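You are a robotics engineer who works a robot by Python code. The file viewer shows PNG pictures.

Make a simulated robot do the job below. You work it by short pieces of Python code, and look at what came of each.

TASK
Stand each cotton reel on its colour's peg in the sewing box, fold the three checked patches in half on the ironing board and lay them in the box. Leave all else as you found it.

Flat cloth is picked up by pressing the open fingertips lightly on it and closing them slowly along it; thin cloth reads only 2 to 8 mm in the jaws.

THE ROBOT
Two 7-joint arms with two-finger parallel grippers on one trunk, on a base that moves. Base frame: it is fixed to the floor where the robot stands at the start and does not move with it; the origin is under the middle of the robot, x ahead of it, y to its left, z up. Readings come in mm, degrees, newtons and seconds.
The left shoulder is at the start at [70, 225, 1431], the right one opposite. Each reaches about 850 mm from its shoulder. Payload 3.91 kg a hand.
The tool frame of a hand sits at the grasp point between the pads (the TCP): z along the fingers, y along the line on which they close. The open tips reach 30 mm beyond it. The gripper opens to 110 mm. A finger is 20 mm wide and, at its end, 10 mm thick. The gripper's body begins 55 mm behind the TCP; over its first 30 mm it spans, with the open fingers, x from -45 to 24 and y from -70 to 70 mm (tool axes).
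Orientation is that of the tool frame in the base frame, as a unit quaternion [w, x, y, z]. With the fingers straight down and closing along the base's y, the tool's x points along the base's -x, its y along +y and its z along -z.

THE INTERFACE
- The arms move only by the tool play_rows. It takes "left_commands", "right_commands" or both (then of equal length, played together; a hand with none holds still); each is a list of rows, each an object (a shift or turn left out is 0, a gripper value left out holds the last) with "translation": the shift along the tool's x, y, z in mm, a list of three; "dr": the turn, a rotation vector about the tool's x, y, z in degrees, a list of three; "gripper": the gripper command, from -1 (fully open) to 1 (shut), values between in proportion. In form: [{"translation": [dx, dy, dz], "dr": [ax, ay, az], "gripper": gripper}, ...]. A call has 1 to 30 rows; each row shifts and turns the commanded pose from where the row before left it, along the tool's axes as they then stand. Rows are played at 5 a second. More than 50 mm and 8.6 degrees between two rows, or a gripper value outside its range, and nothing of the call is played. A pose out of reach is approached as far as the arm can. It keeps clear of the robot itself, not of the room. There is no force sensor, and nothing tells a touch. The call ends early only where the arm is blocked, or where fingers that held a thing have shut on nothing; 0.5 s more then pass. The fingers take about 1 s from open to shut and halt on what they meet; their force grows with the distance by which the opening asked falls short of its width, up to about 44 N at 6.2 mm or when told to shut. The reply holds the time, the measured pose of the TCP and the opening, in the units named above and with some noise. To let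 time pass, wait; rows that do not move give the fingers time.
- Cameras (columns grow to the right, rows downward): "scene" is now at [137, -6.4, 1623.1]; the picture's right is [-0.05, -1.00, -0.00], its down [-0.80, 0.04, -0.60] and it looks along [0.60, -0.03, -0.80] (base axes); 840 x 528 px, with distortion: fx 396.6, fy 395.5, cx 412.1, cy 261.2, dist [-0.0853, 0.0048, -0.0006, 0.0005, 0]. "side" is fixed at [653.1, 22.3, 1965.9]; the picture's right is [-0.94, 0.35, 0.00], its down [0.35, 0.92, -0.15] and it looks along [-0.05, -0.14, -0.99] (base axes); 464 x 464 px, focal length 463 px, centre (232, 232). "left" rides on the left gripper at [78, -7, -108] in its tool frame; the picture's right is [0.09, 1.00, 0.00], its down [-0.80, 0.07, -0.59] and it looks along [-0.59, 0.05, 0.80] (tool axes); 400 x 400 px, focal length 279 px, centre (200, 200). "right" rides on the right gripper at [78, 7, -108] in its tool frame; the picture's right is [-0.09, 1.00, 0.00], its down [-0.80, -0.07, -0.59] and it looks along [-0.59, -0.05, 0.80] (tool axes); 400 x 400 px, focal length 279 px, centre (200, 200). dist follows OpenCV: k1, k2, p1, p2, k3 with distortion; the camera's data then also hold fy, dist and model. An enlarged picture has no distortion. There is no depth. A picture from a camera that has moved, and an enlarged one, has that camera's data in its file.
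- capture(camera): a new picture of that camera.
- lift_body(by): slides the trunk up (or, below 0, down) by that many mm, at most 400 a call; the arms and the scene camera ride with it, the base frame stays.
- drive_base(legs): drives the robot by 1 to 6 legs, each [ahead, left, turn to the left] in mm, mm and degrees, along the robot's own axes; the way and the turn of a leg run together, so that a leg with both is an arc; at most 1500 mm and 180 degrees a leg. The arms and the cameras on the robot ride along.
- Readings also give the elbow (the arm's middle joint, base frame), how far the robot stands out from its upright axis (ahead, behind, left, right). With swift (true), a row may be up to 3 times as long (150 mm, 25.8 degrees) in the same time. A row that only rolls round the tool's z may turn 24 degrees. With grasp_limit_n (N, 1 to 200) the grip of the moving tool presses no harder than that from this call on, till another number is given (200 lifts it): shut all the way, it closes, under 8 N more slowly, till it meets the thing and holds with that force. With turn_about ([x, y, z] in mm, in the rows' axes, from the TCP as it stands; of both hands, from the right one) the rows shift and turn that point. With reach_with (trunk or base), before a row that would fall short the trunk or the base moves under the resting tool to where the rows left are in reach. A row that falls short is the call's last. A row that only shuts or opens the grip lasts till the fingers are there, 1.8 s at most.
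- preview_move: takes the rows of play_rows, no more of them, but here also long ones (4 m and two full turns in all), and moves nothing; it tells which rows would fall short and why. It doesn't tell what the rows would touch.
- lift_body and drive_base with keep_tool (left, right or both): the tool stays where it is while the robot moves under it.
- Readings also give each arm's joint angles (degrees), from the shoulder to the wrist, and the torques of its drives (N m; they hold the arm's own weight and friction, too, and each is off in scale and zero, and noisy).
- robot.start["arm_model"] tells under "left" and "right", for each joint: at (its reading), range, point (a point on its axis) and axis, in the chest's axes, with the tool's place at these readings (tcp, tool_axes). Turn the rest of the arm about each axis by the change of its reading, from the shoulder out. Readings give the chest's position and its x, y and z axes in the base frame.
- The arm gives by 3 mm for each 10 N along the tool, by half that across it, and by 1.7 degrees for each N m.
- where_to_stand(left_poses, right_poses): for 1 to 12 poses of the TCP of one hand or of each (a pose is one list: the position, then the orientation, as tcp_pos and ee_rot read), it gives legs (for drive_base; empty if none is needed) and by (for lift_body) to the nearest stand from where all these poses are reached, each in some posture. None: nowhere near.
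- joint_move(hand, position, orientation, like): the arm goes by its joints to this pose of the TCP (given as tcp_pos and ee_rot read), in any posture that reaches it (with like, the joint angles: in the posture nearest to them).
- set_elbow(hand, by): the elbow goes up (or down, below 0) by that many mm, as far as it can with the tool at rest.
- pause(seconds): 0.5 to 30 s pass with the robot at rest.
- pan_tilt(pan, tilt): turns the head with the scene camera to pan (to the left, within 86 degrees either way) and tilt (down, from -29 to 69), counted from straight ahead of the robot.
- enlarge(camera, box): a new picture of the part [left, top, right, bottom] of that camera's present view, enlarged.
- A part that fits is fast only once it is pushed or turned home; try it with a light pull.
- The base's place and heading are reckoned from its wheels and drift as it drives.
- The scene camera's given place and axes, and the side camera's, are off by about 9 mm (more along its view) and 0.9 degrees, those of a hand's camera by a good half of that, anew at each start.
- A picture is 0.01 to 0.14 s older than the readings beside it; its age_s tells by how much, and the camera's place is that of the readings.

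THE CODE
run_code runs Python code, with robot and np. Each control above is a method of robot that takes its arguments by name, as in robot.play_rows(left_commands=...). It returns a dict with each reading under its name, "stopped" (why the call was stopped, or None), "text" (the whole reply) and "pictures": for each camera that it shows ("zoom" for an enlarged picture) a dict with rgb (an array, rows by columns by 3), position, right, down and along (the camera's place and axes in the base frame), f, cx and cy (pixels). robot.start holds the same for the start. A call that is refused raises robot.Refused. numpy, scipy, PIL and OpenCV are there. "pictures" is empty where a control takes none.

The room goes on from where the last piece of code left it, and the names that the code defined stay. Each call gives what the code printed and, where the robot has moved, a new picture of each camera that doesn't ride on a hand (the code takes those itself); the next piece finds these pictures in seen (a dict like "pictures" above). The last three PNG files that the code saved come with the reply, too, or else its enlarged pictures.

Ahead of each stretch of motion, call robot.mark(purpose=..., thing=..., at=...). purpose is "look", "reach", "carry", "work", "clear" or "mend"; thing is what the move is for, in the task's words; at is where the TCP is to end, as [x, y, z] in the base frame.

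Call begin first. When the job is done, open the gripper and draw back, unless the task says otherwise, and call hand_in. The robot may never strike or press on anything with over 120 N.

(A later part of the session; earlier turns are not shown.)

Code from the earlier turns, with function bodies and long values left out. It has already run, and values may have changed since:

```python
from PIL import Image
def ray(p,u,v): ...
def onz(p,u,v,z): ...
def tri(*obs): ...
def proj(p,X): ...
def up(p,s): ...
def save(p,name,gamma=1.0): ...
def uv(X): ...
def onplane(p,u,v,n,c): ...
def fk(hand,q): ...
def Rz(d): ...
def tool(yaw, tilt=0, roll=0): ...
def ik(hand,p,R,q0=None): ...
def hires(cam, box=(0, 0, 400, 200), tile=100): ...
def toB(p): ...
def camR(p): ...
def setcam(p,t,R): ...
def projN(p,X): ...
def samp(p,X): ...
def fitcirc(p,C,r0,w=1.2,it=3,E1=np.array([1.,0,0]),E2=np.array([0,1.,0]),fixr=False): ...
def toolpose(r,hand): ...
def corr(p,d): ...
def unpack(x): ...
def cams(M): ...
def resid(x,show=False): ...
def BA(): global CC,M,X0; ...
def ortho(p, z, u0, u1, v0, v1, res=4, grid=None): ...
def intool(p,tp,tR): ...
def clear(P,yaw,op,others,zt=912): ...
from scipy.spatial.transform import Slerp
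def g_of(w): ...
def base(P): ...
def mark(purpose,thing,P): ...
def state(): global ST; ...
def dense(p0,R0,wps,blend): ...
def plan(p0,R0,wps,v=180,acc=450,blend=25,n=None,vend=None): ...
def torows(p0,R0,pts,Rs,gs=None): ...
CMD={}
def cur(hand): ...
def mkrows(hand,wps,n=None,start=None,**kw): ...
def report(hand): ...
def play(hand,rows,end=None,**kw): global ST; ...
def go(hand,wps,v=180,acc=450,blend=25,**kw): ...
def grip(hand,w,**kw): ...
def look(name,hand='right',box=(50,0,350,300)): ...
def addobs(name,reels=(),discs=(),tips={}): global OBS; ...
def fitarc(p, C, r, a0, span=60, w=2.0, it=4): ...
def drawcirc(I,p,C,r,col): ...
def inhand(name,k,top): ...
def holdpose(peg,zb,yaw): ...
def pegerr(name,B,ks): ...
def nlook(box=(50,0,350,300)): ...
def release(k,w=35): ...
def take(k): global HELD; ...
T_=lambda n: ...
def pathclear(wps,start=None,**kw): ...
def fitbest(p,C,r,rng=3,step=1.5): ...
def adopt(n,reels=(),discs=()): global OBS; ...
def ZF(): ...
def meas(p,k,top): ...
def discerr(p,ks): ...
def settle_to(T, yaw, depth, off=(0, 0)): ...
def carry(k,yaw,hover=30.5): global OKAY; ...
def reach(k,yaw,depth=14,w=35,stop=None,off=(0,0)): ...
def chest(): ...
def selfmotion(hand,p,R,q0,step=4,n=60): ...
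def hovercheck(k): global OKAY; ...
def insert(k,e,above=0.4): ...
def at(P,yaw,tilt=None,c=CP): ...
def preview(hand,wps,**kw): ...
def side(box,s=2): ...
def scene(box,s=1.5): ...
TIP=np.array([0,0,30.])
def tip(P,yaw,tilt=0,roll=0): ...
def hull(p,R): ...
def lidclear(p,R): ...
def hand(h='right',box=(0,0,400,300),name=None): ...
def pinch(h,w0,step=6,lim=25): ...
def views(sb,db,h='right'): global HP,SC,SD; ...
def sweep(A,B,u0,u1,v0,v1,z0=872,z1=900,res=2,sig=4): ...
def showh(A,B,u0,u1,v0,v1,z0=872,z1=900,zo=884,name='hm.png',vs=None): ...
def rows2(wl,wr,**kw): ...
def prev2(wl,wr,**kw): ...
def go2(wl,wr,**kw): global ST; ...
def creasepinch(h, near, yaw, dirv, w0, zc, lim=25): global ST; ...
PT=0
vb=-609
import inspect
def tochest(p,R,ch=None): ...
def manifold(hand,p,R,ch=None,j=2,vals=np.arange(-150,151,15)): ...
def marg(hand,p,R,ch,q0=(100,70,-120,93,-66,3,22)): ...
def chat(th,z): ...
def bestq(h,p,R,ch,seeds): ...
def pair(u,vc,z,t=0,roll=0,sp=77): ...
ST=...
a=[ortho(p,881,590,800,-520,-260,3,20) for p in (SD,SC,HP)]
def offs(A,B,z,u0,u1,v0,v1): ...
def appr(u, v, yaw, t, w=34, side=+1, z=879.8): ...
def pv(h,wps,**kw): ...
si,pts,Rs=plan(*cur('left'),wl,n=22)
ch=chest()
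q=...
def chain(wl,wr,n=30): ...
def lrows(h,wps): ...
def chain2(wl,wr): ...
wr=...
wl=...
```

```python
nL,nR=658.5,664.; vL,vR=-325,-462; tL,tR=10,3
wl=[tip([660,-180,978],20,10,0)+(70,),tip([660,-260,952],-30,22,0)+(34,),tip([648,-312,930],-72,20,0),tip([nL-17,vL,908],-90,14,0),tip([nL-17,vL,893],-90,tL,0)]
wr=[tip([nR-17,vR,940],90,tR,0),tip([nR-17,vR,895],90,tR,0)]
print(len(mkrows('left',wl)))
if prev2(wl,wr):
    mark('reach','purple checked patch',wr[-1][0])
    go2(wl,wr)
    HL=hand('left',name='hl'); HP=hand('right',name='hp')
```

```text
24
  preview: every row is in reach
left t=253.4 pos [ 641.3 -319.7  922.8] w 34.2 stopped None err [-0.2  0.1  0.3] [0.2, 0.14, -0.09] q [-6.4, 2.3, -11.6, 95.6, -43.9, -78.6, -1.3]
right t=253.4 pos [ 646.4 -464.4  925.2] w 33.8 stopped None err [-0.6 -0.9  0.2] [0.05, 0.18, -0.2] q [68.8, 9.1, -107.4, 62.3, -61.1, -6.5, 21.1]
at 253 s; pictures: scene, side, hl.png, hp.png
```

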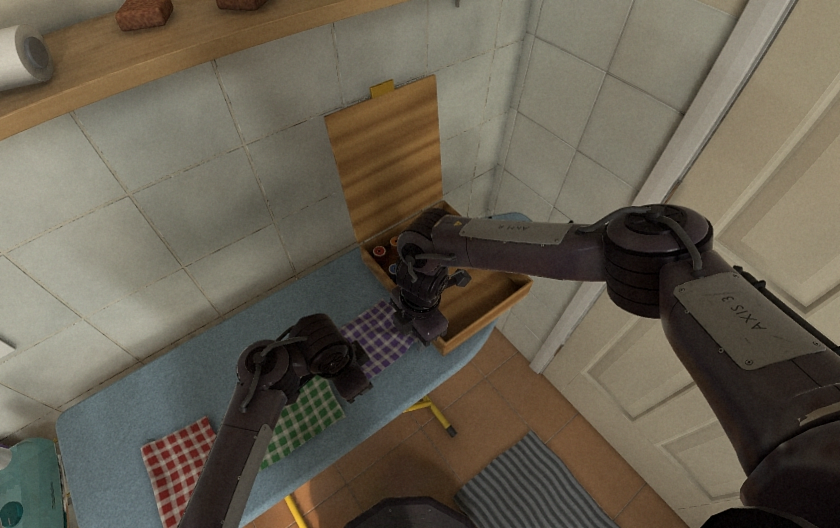

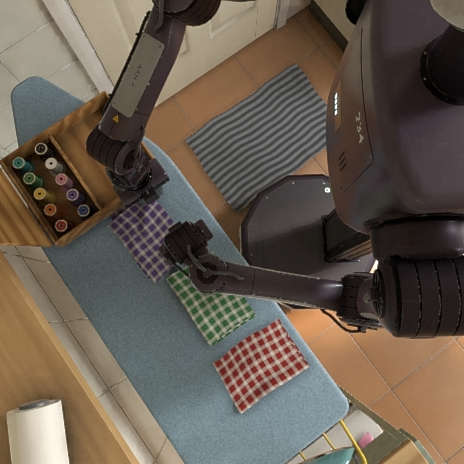

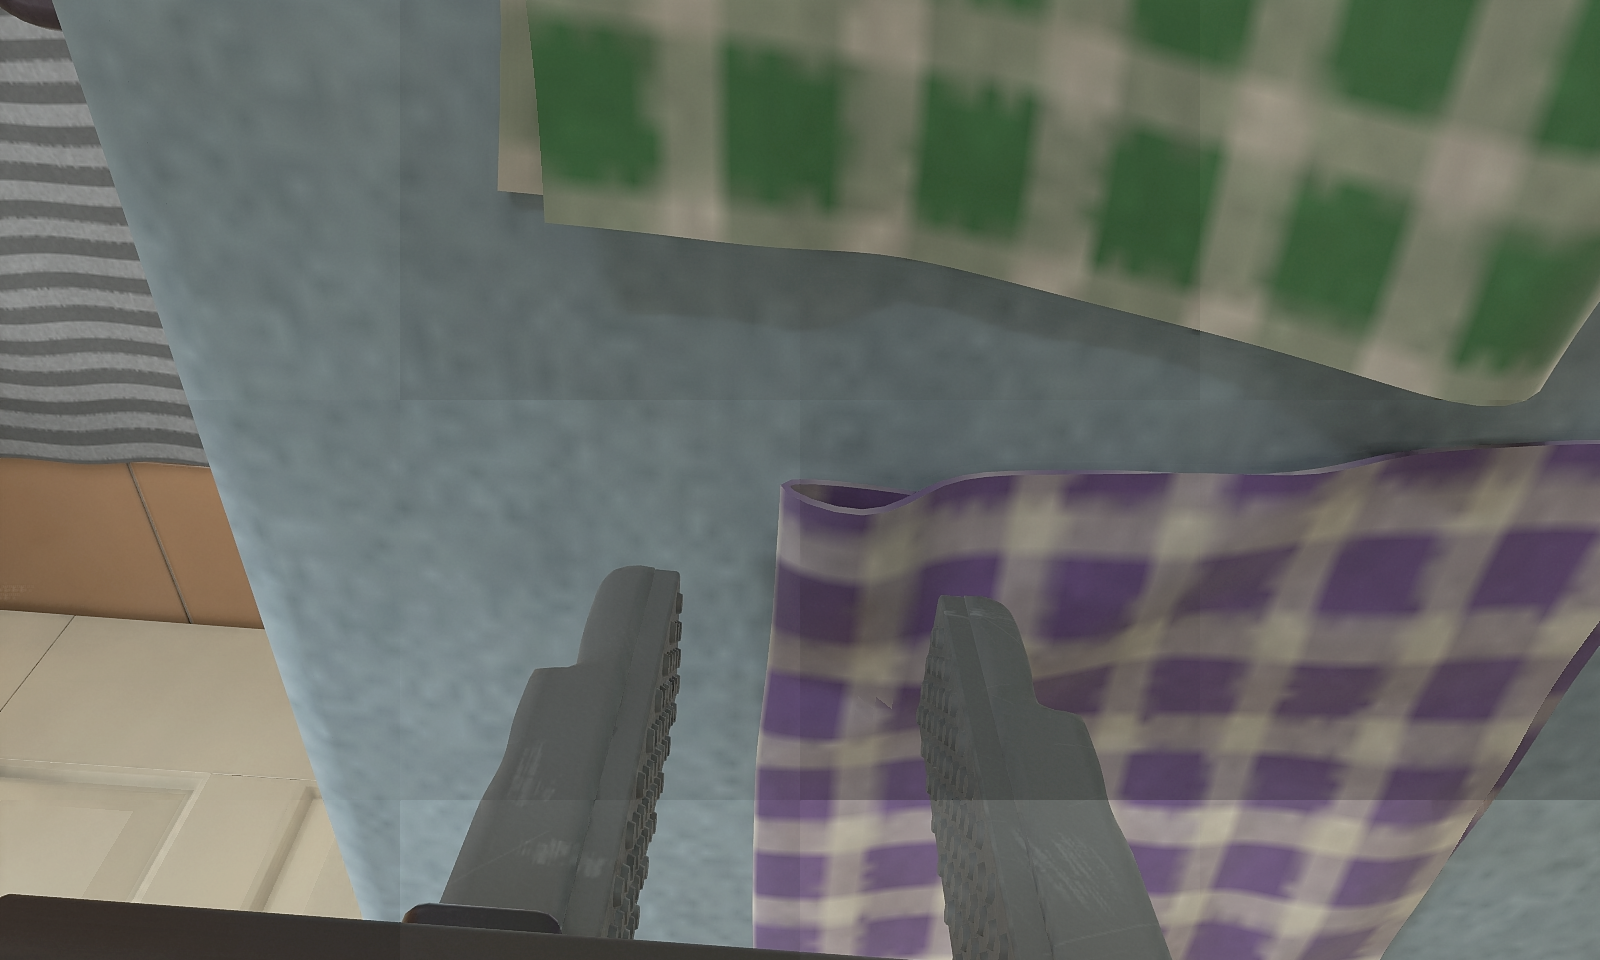

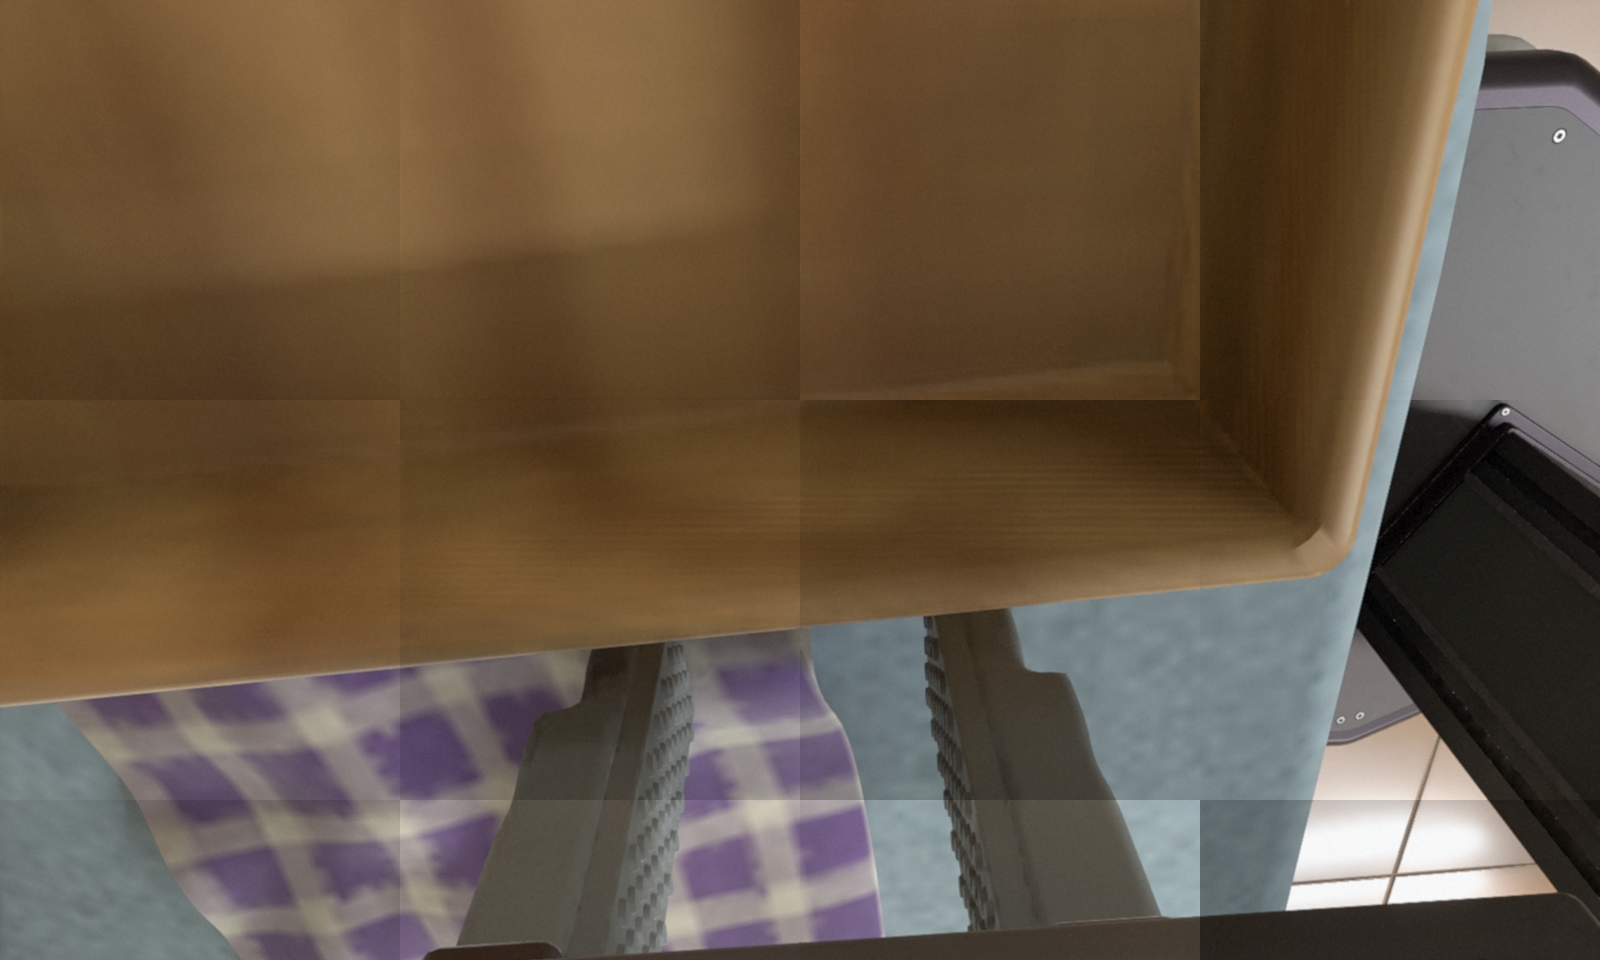

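```python
def creasepinch2(specs,w0=34,lim=25):
    # specs: hand -> (near(u,v), dirv, yaw, tilt, zc)
    global ST
    rows={};ends={}
    for h,(near,dirv,yaw,tl,zc) in specs.items():
        p0,R0=cur(h); ws=[w for w in np.arange(w0-6,9,-6)]+[0]
        pts=[tip(np.r_[np.array(near)+np.array(dirv)*max(w,2)/2,zc],yaw,tl)[0] for w in ws]; gs=[g_of(w) for w in ws]
        pts=[p0]+pts+[pts[-1]]*2; gs=gs+[None]*3
        rows[h+'_commands']=torows(p0,R0,pts,[R0]*len(pts),gs); ends[h]=(pts[-1],R0)
    ST=robot.play_rows(**rows,grasp_limit_n=lim)
    for h in specs: CMD[h]=ends[h]; report(h)
    if ST['stopped']: print(ST['text']); CMD.clear()
zL,zR=881.3,880.1
mark('reach','purple checked patch',tip([nR-17,vR,zR],90,tR)[0])
go2([tip([nL-17,vL,zL],-90,tL,0)],[tip([nR-17,vR,zR],90,tR,0)],v=50)
creasepinch2({'left':((nL,vL),(-1,0),-90,tL,zL),'right':((nR,vR),(-1,0),90,tR,zR)})
HL=hand('left',name='hl'); HP=hand('right',name='hp')
```

```text
left t=254.2 pos [ 641.6 -319.9  912.7] w 34.2 stopped None err [ 0.1 -0.1  1.9] [0.25, -0.11, -0.06] q [-5.6, 4.0, -13.5, 93.6, -42.1, -76.3, -1.1]
right t=254.2 pos [ 647.2 -464.3  911.9] w 33.8 stopped None err [ 0.2 -0.8  1.8] [-0.04, 0.11, -0.2] q [67.3, 7.8, -108.1, 59.1, -59.6, -6.2, 19.6]
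left t=257.0 pos [ 656.5 -320.9  912.8] w 2.3 stopped None err [-1.  -1.1  2. ] [-0.23, -0.04, 0.09] q [-3.9, 3.0, -11.0, 91.7, -43.5, -76.2, -2.2]
right t=257.0 pos [ 662.1 -464.5  911.8] w 2.3 stopped None err [-0.9 -0.9  1.7] [0.05, 0.17, -0.04] q [67.3, 4.3, -108.3, 53.2, -60.0, -4.1, 17.6]
at 257 s; pictures: scene, side, hl.png, hp.png
```

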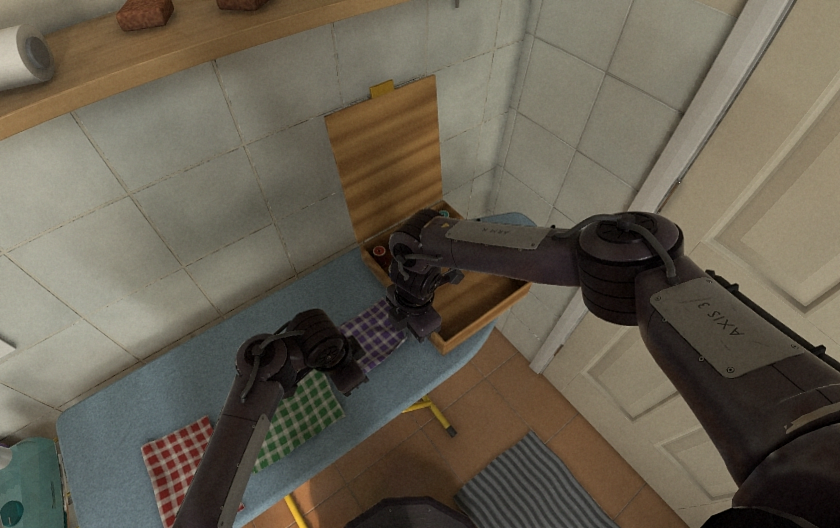

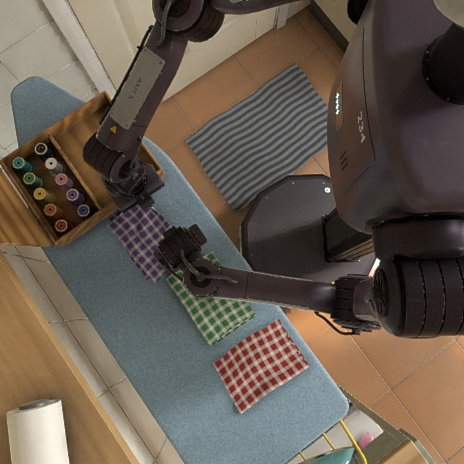

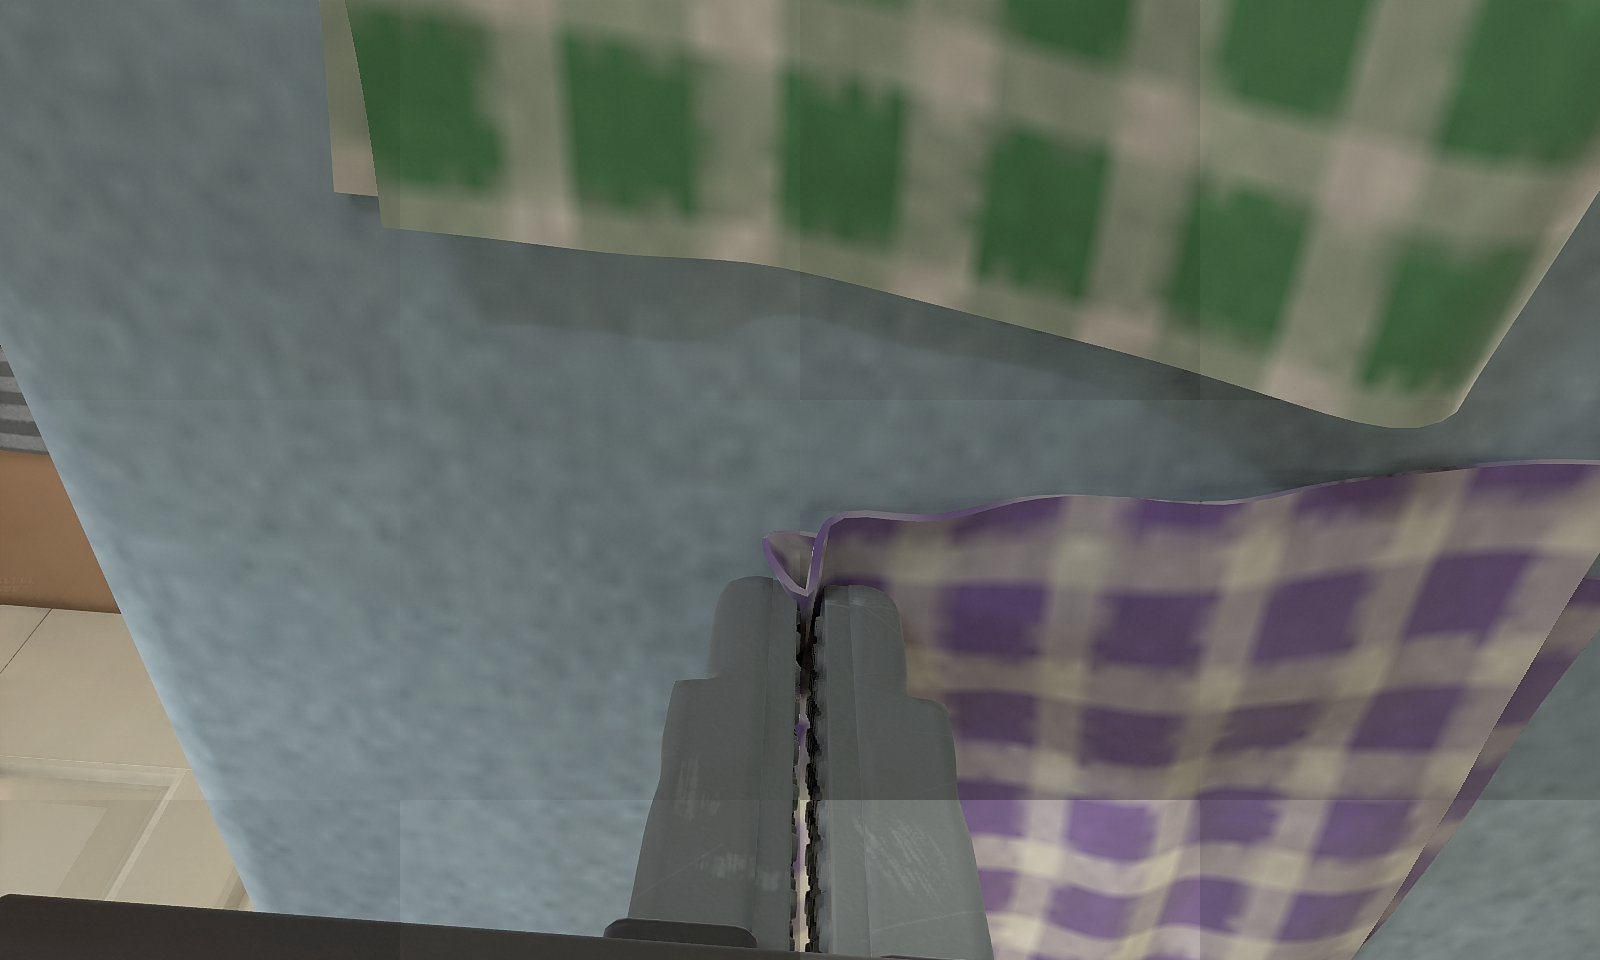

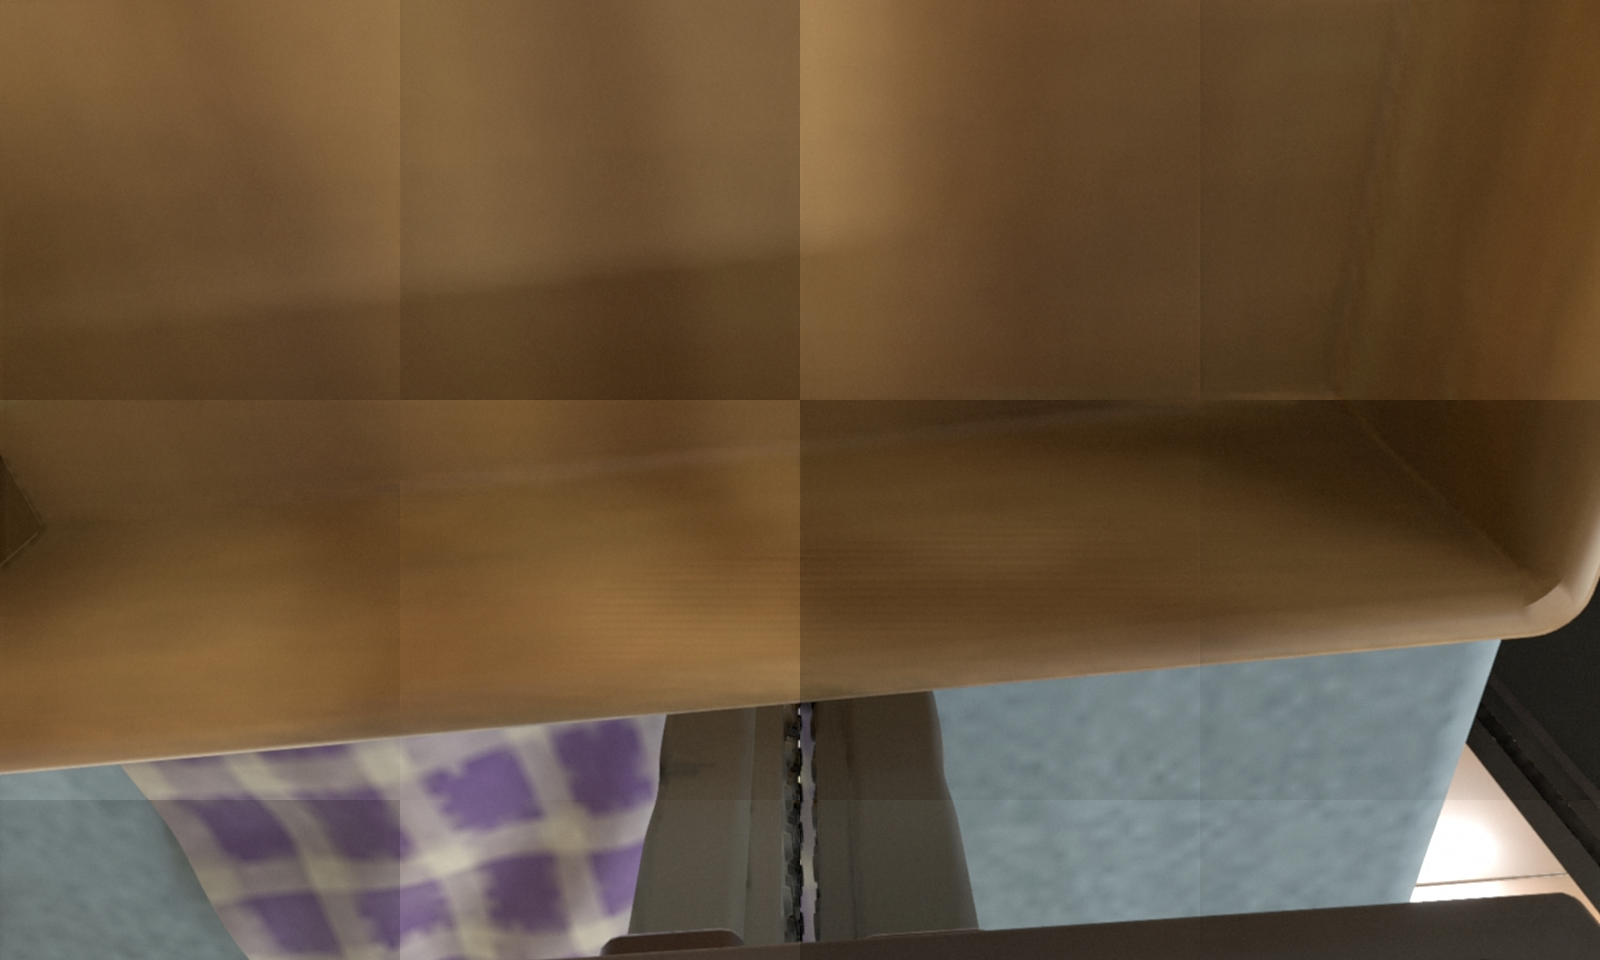

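```python
sp=(vL-vR)/2
wl=[tip([685,vL+2,935],-90,20,5),tip([740,vL-5,1010],-90,27,8),tip([745,-400,1062],-90,27,10),tip([742,vb+sp,1062],-90,27,10),tip([740,vb+sp,1025],-90,25,10)]
wr=[tip([688,vR+2,935],90,3,-5),tip([741,vR-5,1010],90,3,-8),tip([745,-400-2*sp,1062],90,3,-10),tip([742,vb-sp,1062],90,3,-10),tip([740,vb-sp,1025],90,3,-10)]
def both(wl,wr,v=150,acc=400,blend=25):
    # one time law for both hands, so that their distance stays
    pl,Rl=cur('left'); pr,Rr=cur('right')
    si,pts,Rs=plan(pr,Rr,wr,v=v,acc=acc,blend=blend); n=len(si)
    s,PP,RR=dense(pl,Rl,wl,blend)
    ptl=np.array([np.interp(si,s,PP[:,i]) for i in range(3)]).T; Rsl=Slerp(s,RR)(np.clip(si,0,s[-1])).as_matrix()
    d=np.array([np.linalg.norm((a+A@TIP)-(b+B@TIP)) for a,A,b,B in zip(ptl,Rsl,pts,Rs)]); print('rows',n,'tip distance',d.min().round(1),d.max().round(1))
    return dict(left_commands=torows(pl,Rl,ptl,Rsl,[None]*n),right_commands=torows(pr,Rr,pts,Rs,[None]*n))
def run2(rows,wl,wr):
    global ST
    t=robot.preview_move(**rows)['text']; print('  preview:',t[:300])
    if not t.startswith('every row'): return False
    ST=robot.play_rows(**rows)
    for h,w in (('left',wl),('right',wr)): CMD[h]=(np.array(w[-1][0],float),w[-1][1]); report(h)
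    if ST['stopped'] or 'out of reach' in ST['text']: print(ST['text']); CMD.clear(); raise RuntimeError('stopped')
    return True
rows=both(wl,wr); print(pathclear(wr)); print(robot.preview_move(**rows)['text'])
```

```text
rows 16 tip distance 136.8 137.1
126.9
every row is in reach
at 257 s; pictures: scene, side
```

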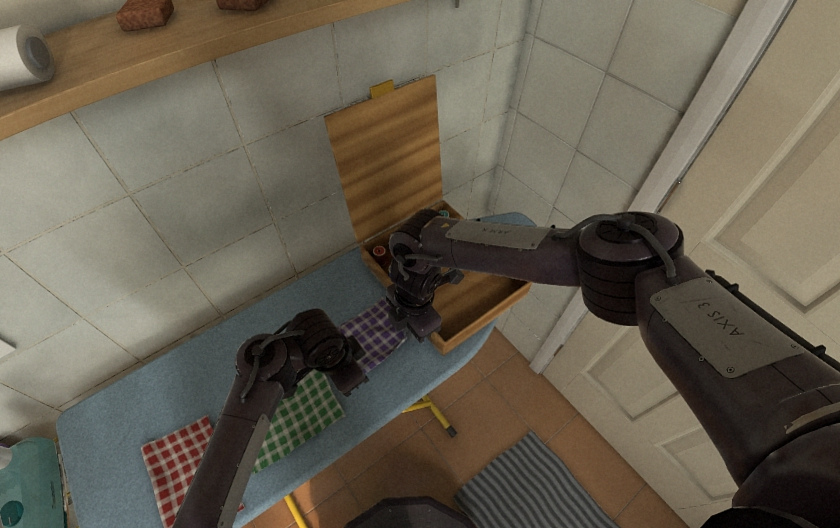

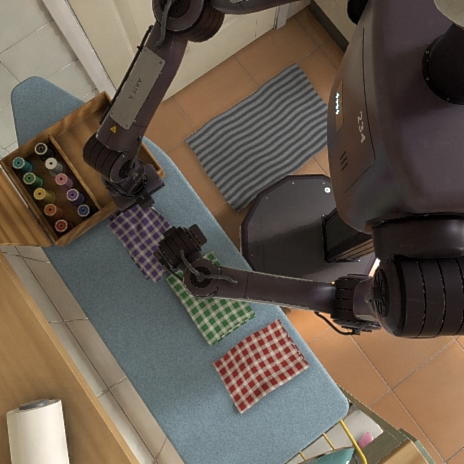

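```python
wl=[tip([685,vL+2,935],-90,20,5),tip([745,vL,1005],-90,28,8),tip([755,vL-15,1066],-90,34,10),tip([742,vb+sp,1066],-90,28,10),tip([738,vb+sp,1030],-90,25,10)]
wr=[tip([688,vR+2,935],90,3,-5),tip([746,vR,1005],90,3,-8),tip([755,vR-15,1066],90,3,-10),tip([742,vb-sp,1066],90,3,-10),tip([738,vb-sp,1030],90,3,-10)]
mark('carry','purple checked patch',wr[-1][0])
if run2(both(wl,wr),wl,wr):
    HL=hand('left',name='hl'); HP=hand('right',name='hp'); SC=scene([370,190,560,340],1.5); save(SC,'sc.png',0.8); SD=side([20,85,170,225],2)
```

```text
rows 17 tip distance 136.8 137.1
  preview: every row is in reach
left t=262.7 pos [ 733.  -529.  1056.5] w 2.3 stopped None err [-0.3 -1.2 -0.3] [0.01, 0.15, -0.13] q [43.0, 7.5, -44.6, 70.7, -58.9, -53.1, 43.5]
right t=262.7 pos [ 731.9 -680.7 1060. ] w 2.3 stopped None err [-0.9 -1.6  0.5] [-0.05, -0.04, -0.09] q [82.8, 13.0, -105.4, 35.8, -64.1, 13.5, -6.2]
at 264 s; pictures: scene, side, hl.png, hp.png, sc.png
```

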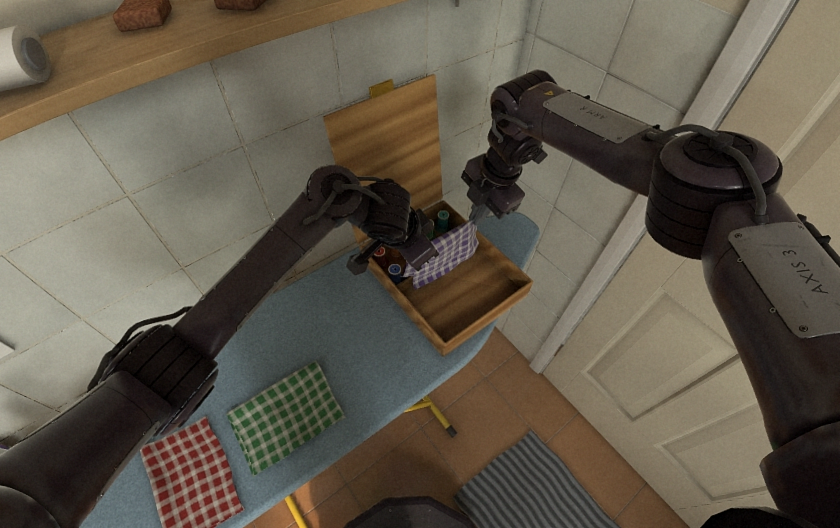

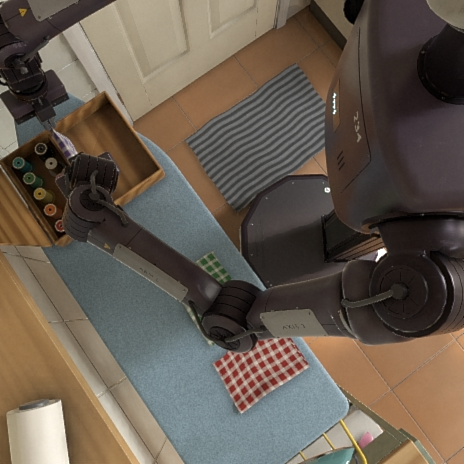

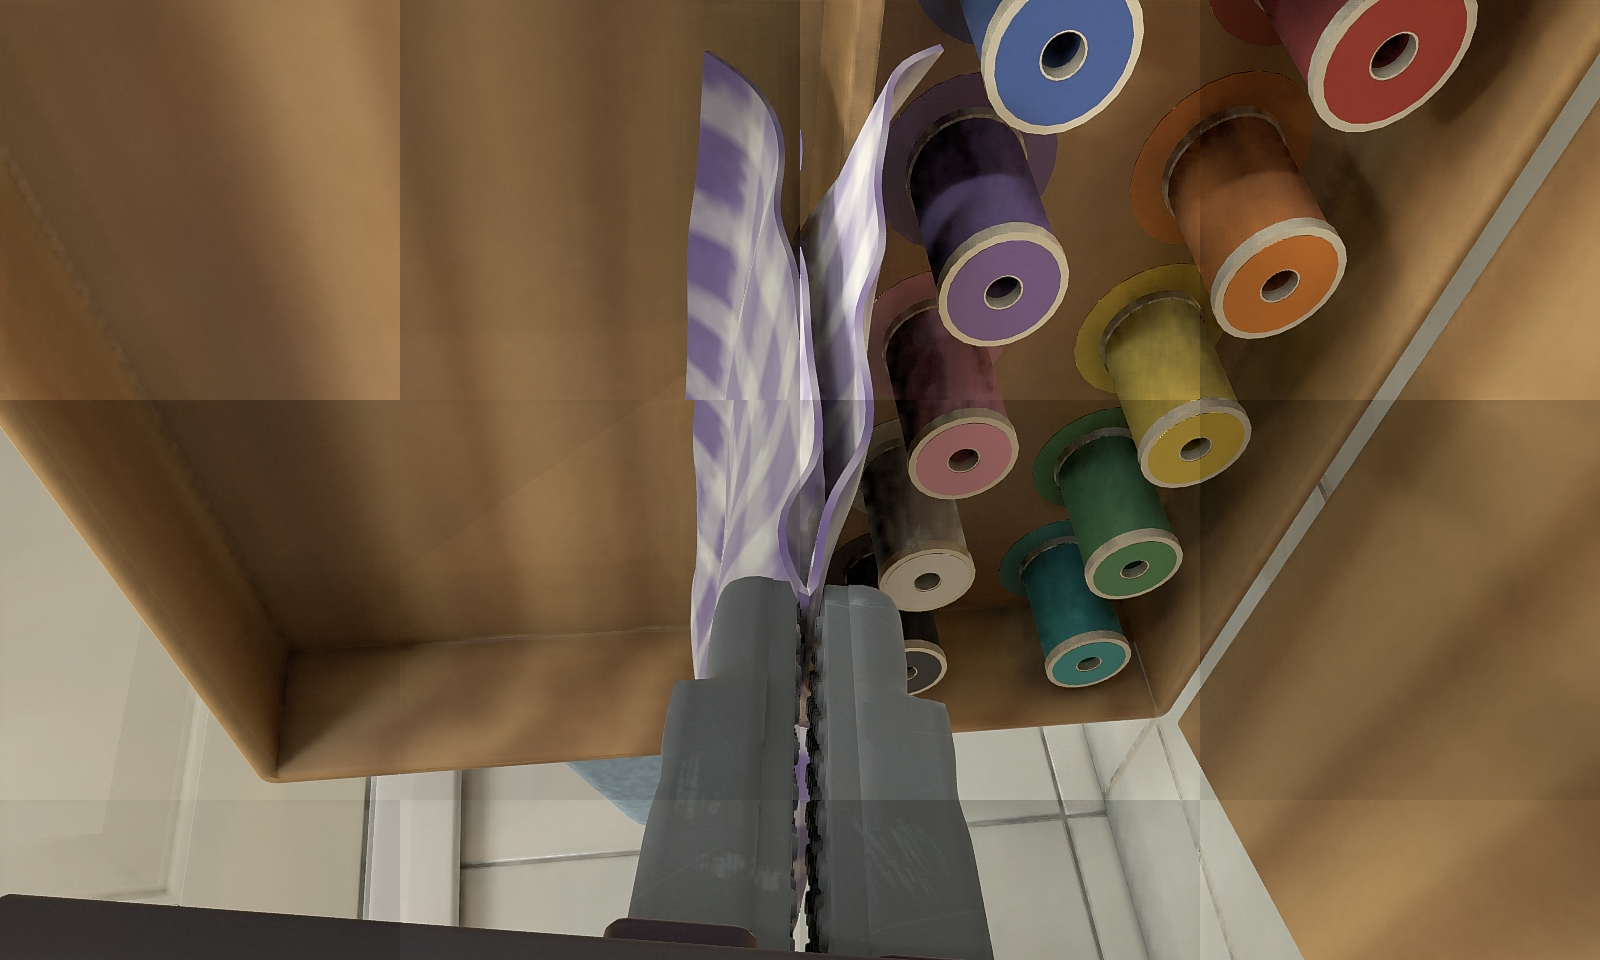

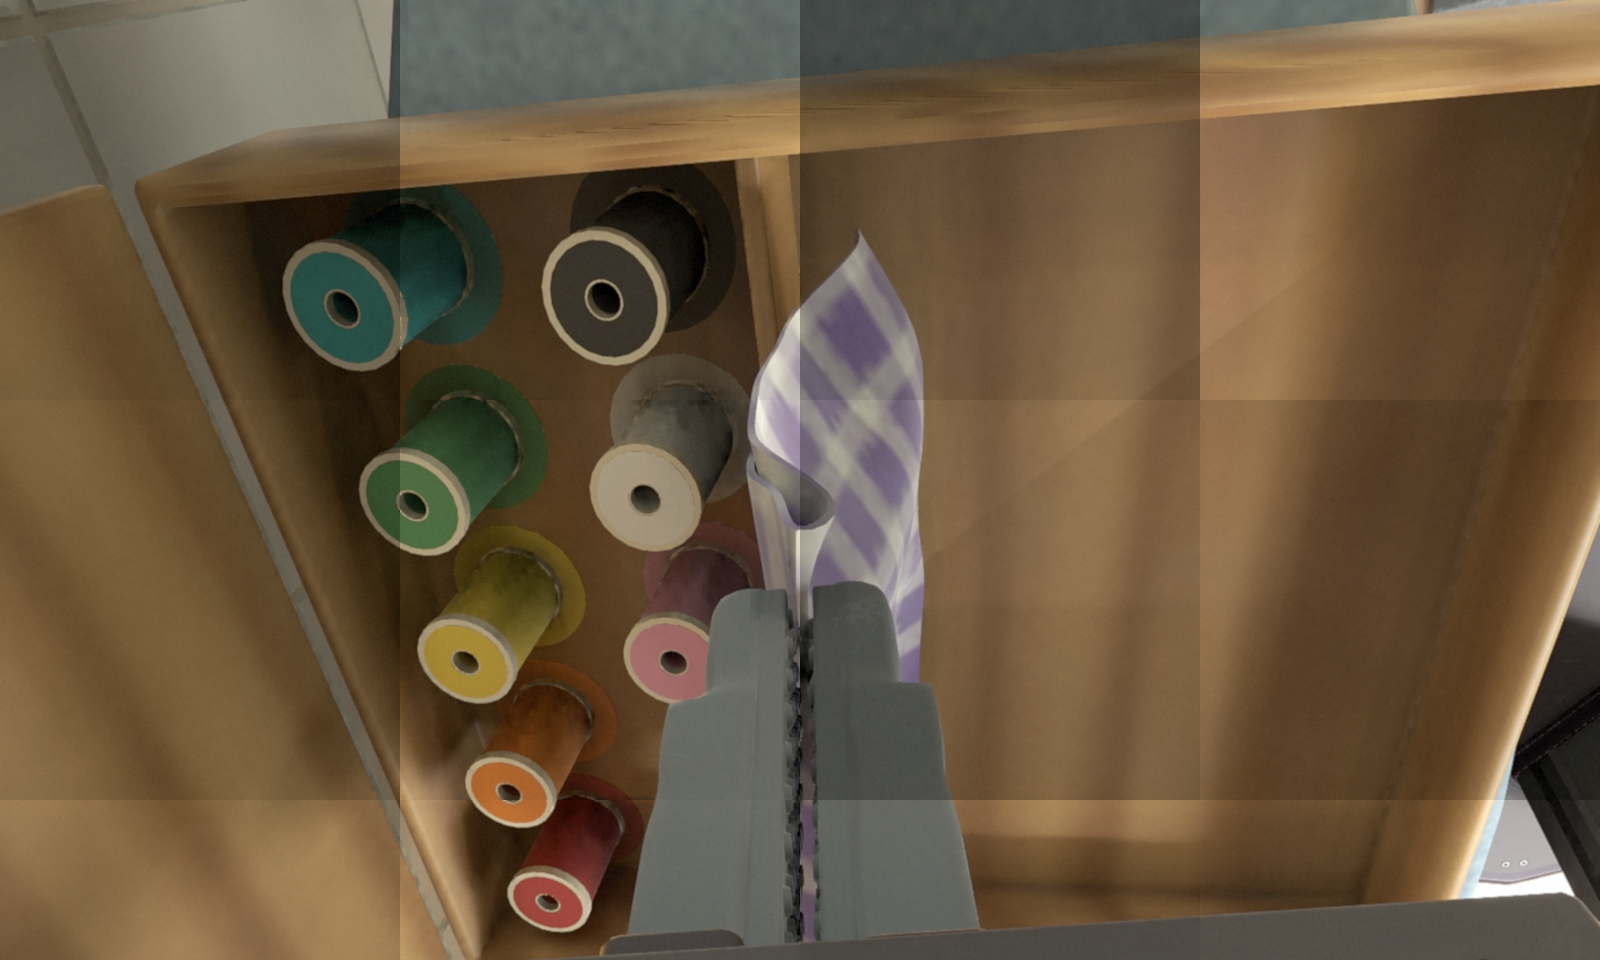

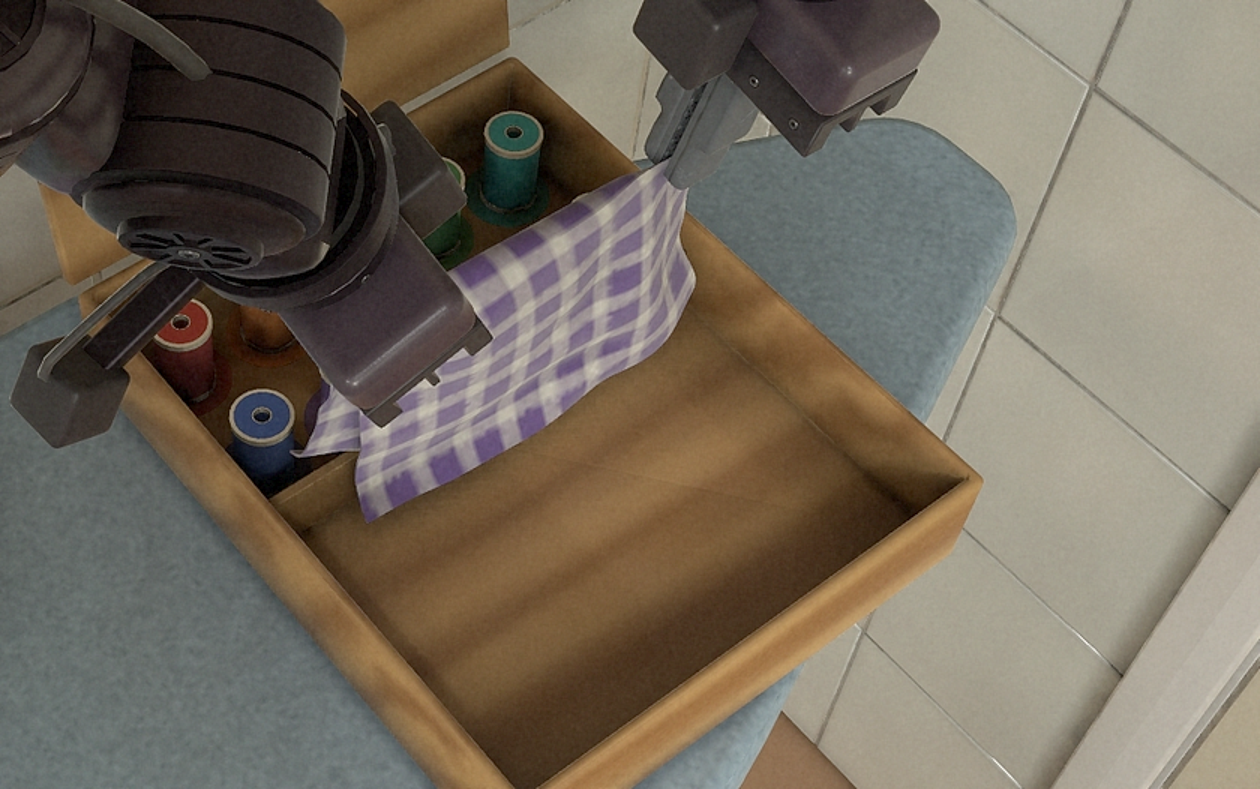

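```python
print('near-left',tri((HL,705,50),(SC,367,522)))
print('far-left',tri((HL,942,48),(SC,293,452)))
print('right',tri((HP,858,232),(SC,695,278)))
print('box corner tops',onz(SC,968,478,934),onz(HL,277,775,934))
save(SD,'sd.png',0.8)
```

```text
near-left (array([ 737.4, -528.6,  903.6]), [1.4516313297956462, 1.4516313297956107])
far-left (array([ 777.8, -520.6,  915.3]), [0.37117259429748667, 0.371172594297494])
right (array([ 741.5, -709.3,  930.3]), [0.8802664707074861, 0.8802664707077648])
box corner tops [ 598.6 -727.   934. ] [ 604.3 -719.7  934. ]
at 264 s; pictures: sd.png
```

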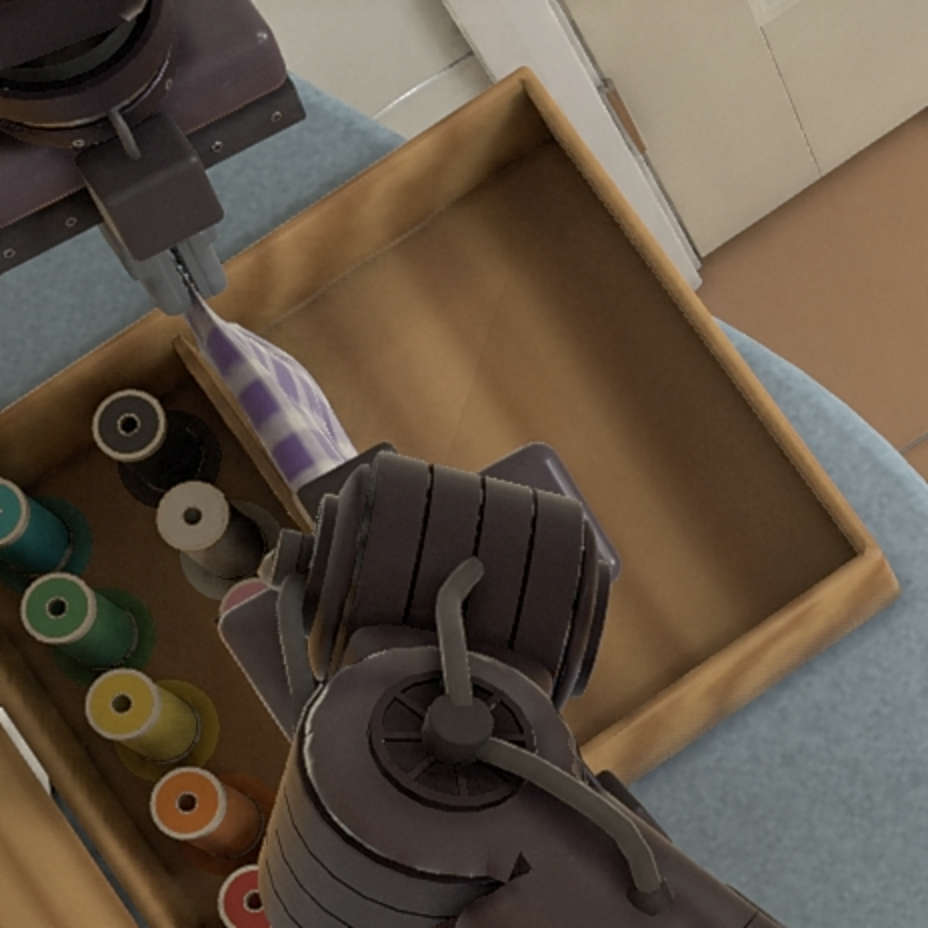

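```python
vc=-605
def lay(path,vc,sp):
    return [tip([u,vc+sp,z+dz],-90,tl,-r) for u,z,tl,r,dz in path],[tip([u,vc-sp,z],90,3,r) for u,z,tl,r,dz in path]
path=[(752,1054,26,-16,0),(782,1054,26,-22,0),(778,1030,25,-22,0),(735,1002,22,-18,0),(685,950,17,-14,0.5),(648,905,13,-11,1),(633,892,11,-10,1.5)]
wl,wr=lay(path,vc,sp); print(pathclear(wr),pathclear(wl,start=cur('left')))
mark('carry','purple checked patch',wr[-1][0])
if run2(both(wl,wr,v=100,acc=300,blend=18),wl,wr):
    HL=hand('left',name='hl'); HP=hand('right',name='hp'); SD=side([20,85,170,225],2); save(SD,'sd.png',0.8)
```

```text
116.5 107.2
rows 15 tip distance 136.9 137.2
  preview: every row is in reach
left t=268.1 pos [ 627.8 -531.8  922. ] w 2.3 stopped None err [-0.1 -1.  -0.5] [0.24, -0.02, -0.09] q [37.5, -4.6, -59.7, 53.5, -41.0, -59.6, 38.7]
right t=268.1 pos [ 627.6 -676.1  922.3] w 2.3 stopped None err [-0.2 -1.   0.8] [0.15, 0.26, -0.06] q [68.9, 28.3, -106.0, 54.3, -48.5, 3.1, -4.7]
at 268 s; pictures: scene, side, hl.png, hp.png, sd.png
```

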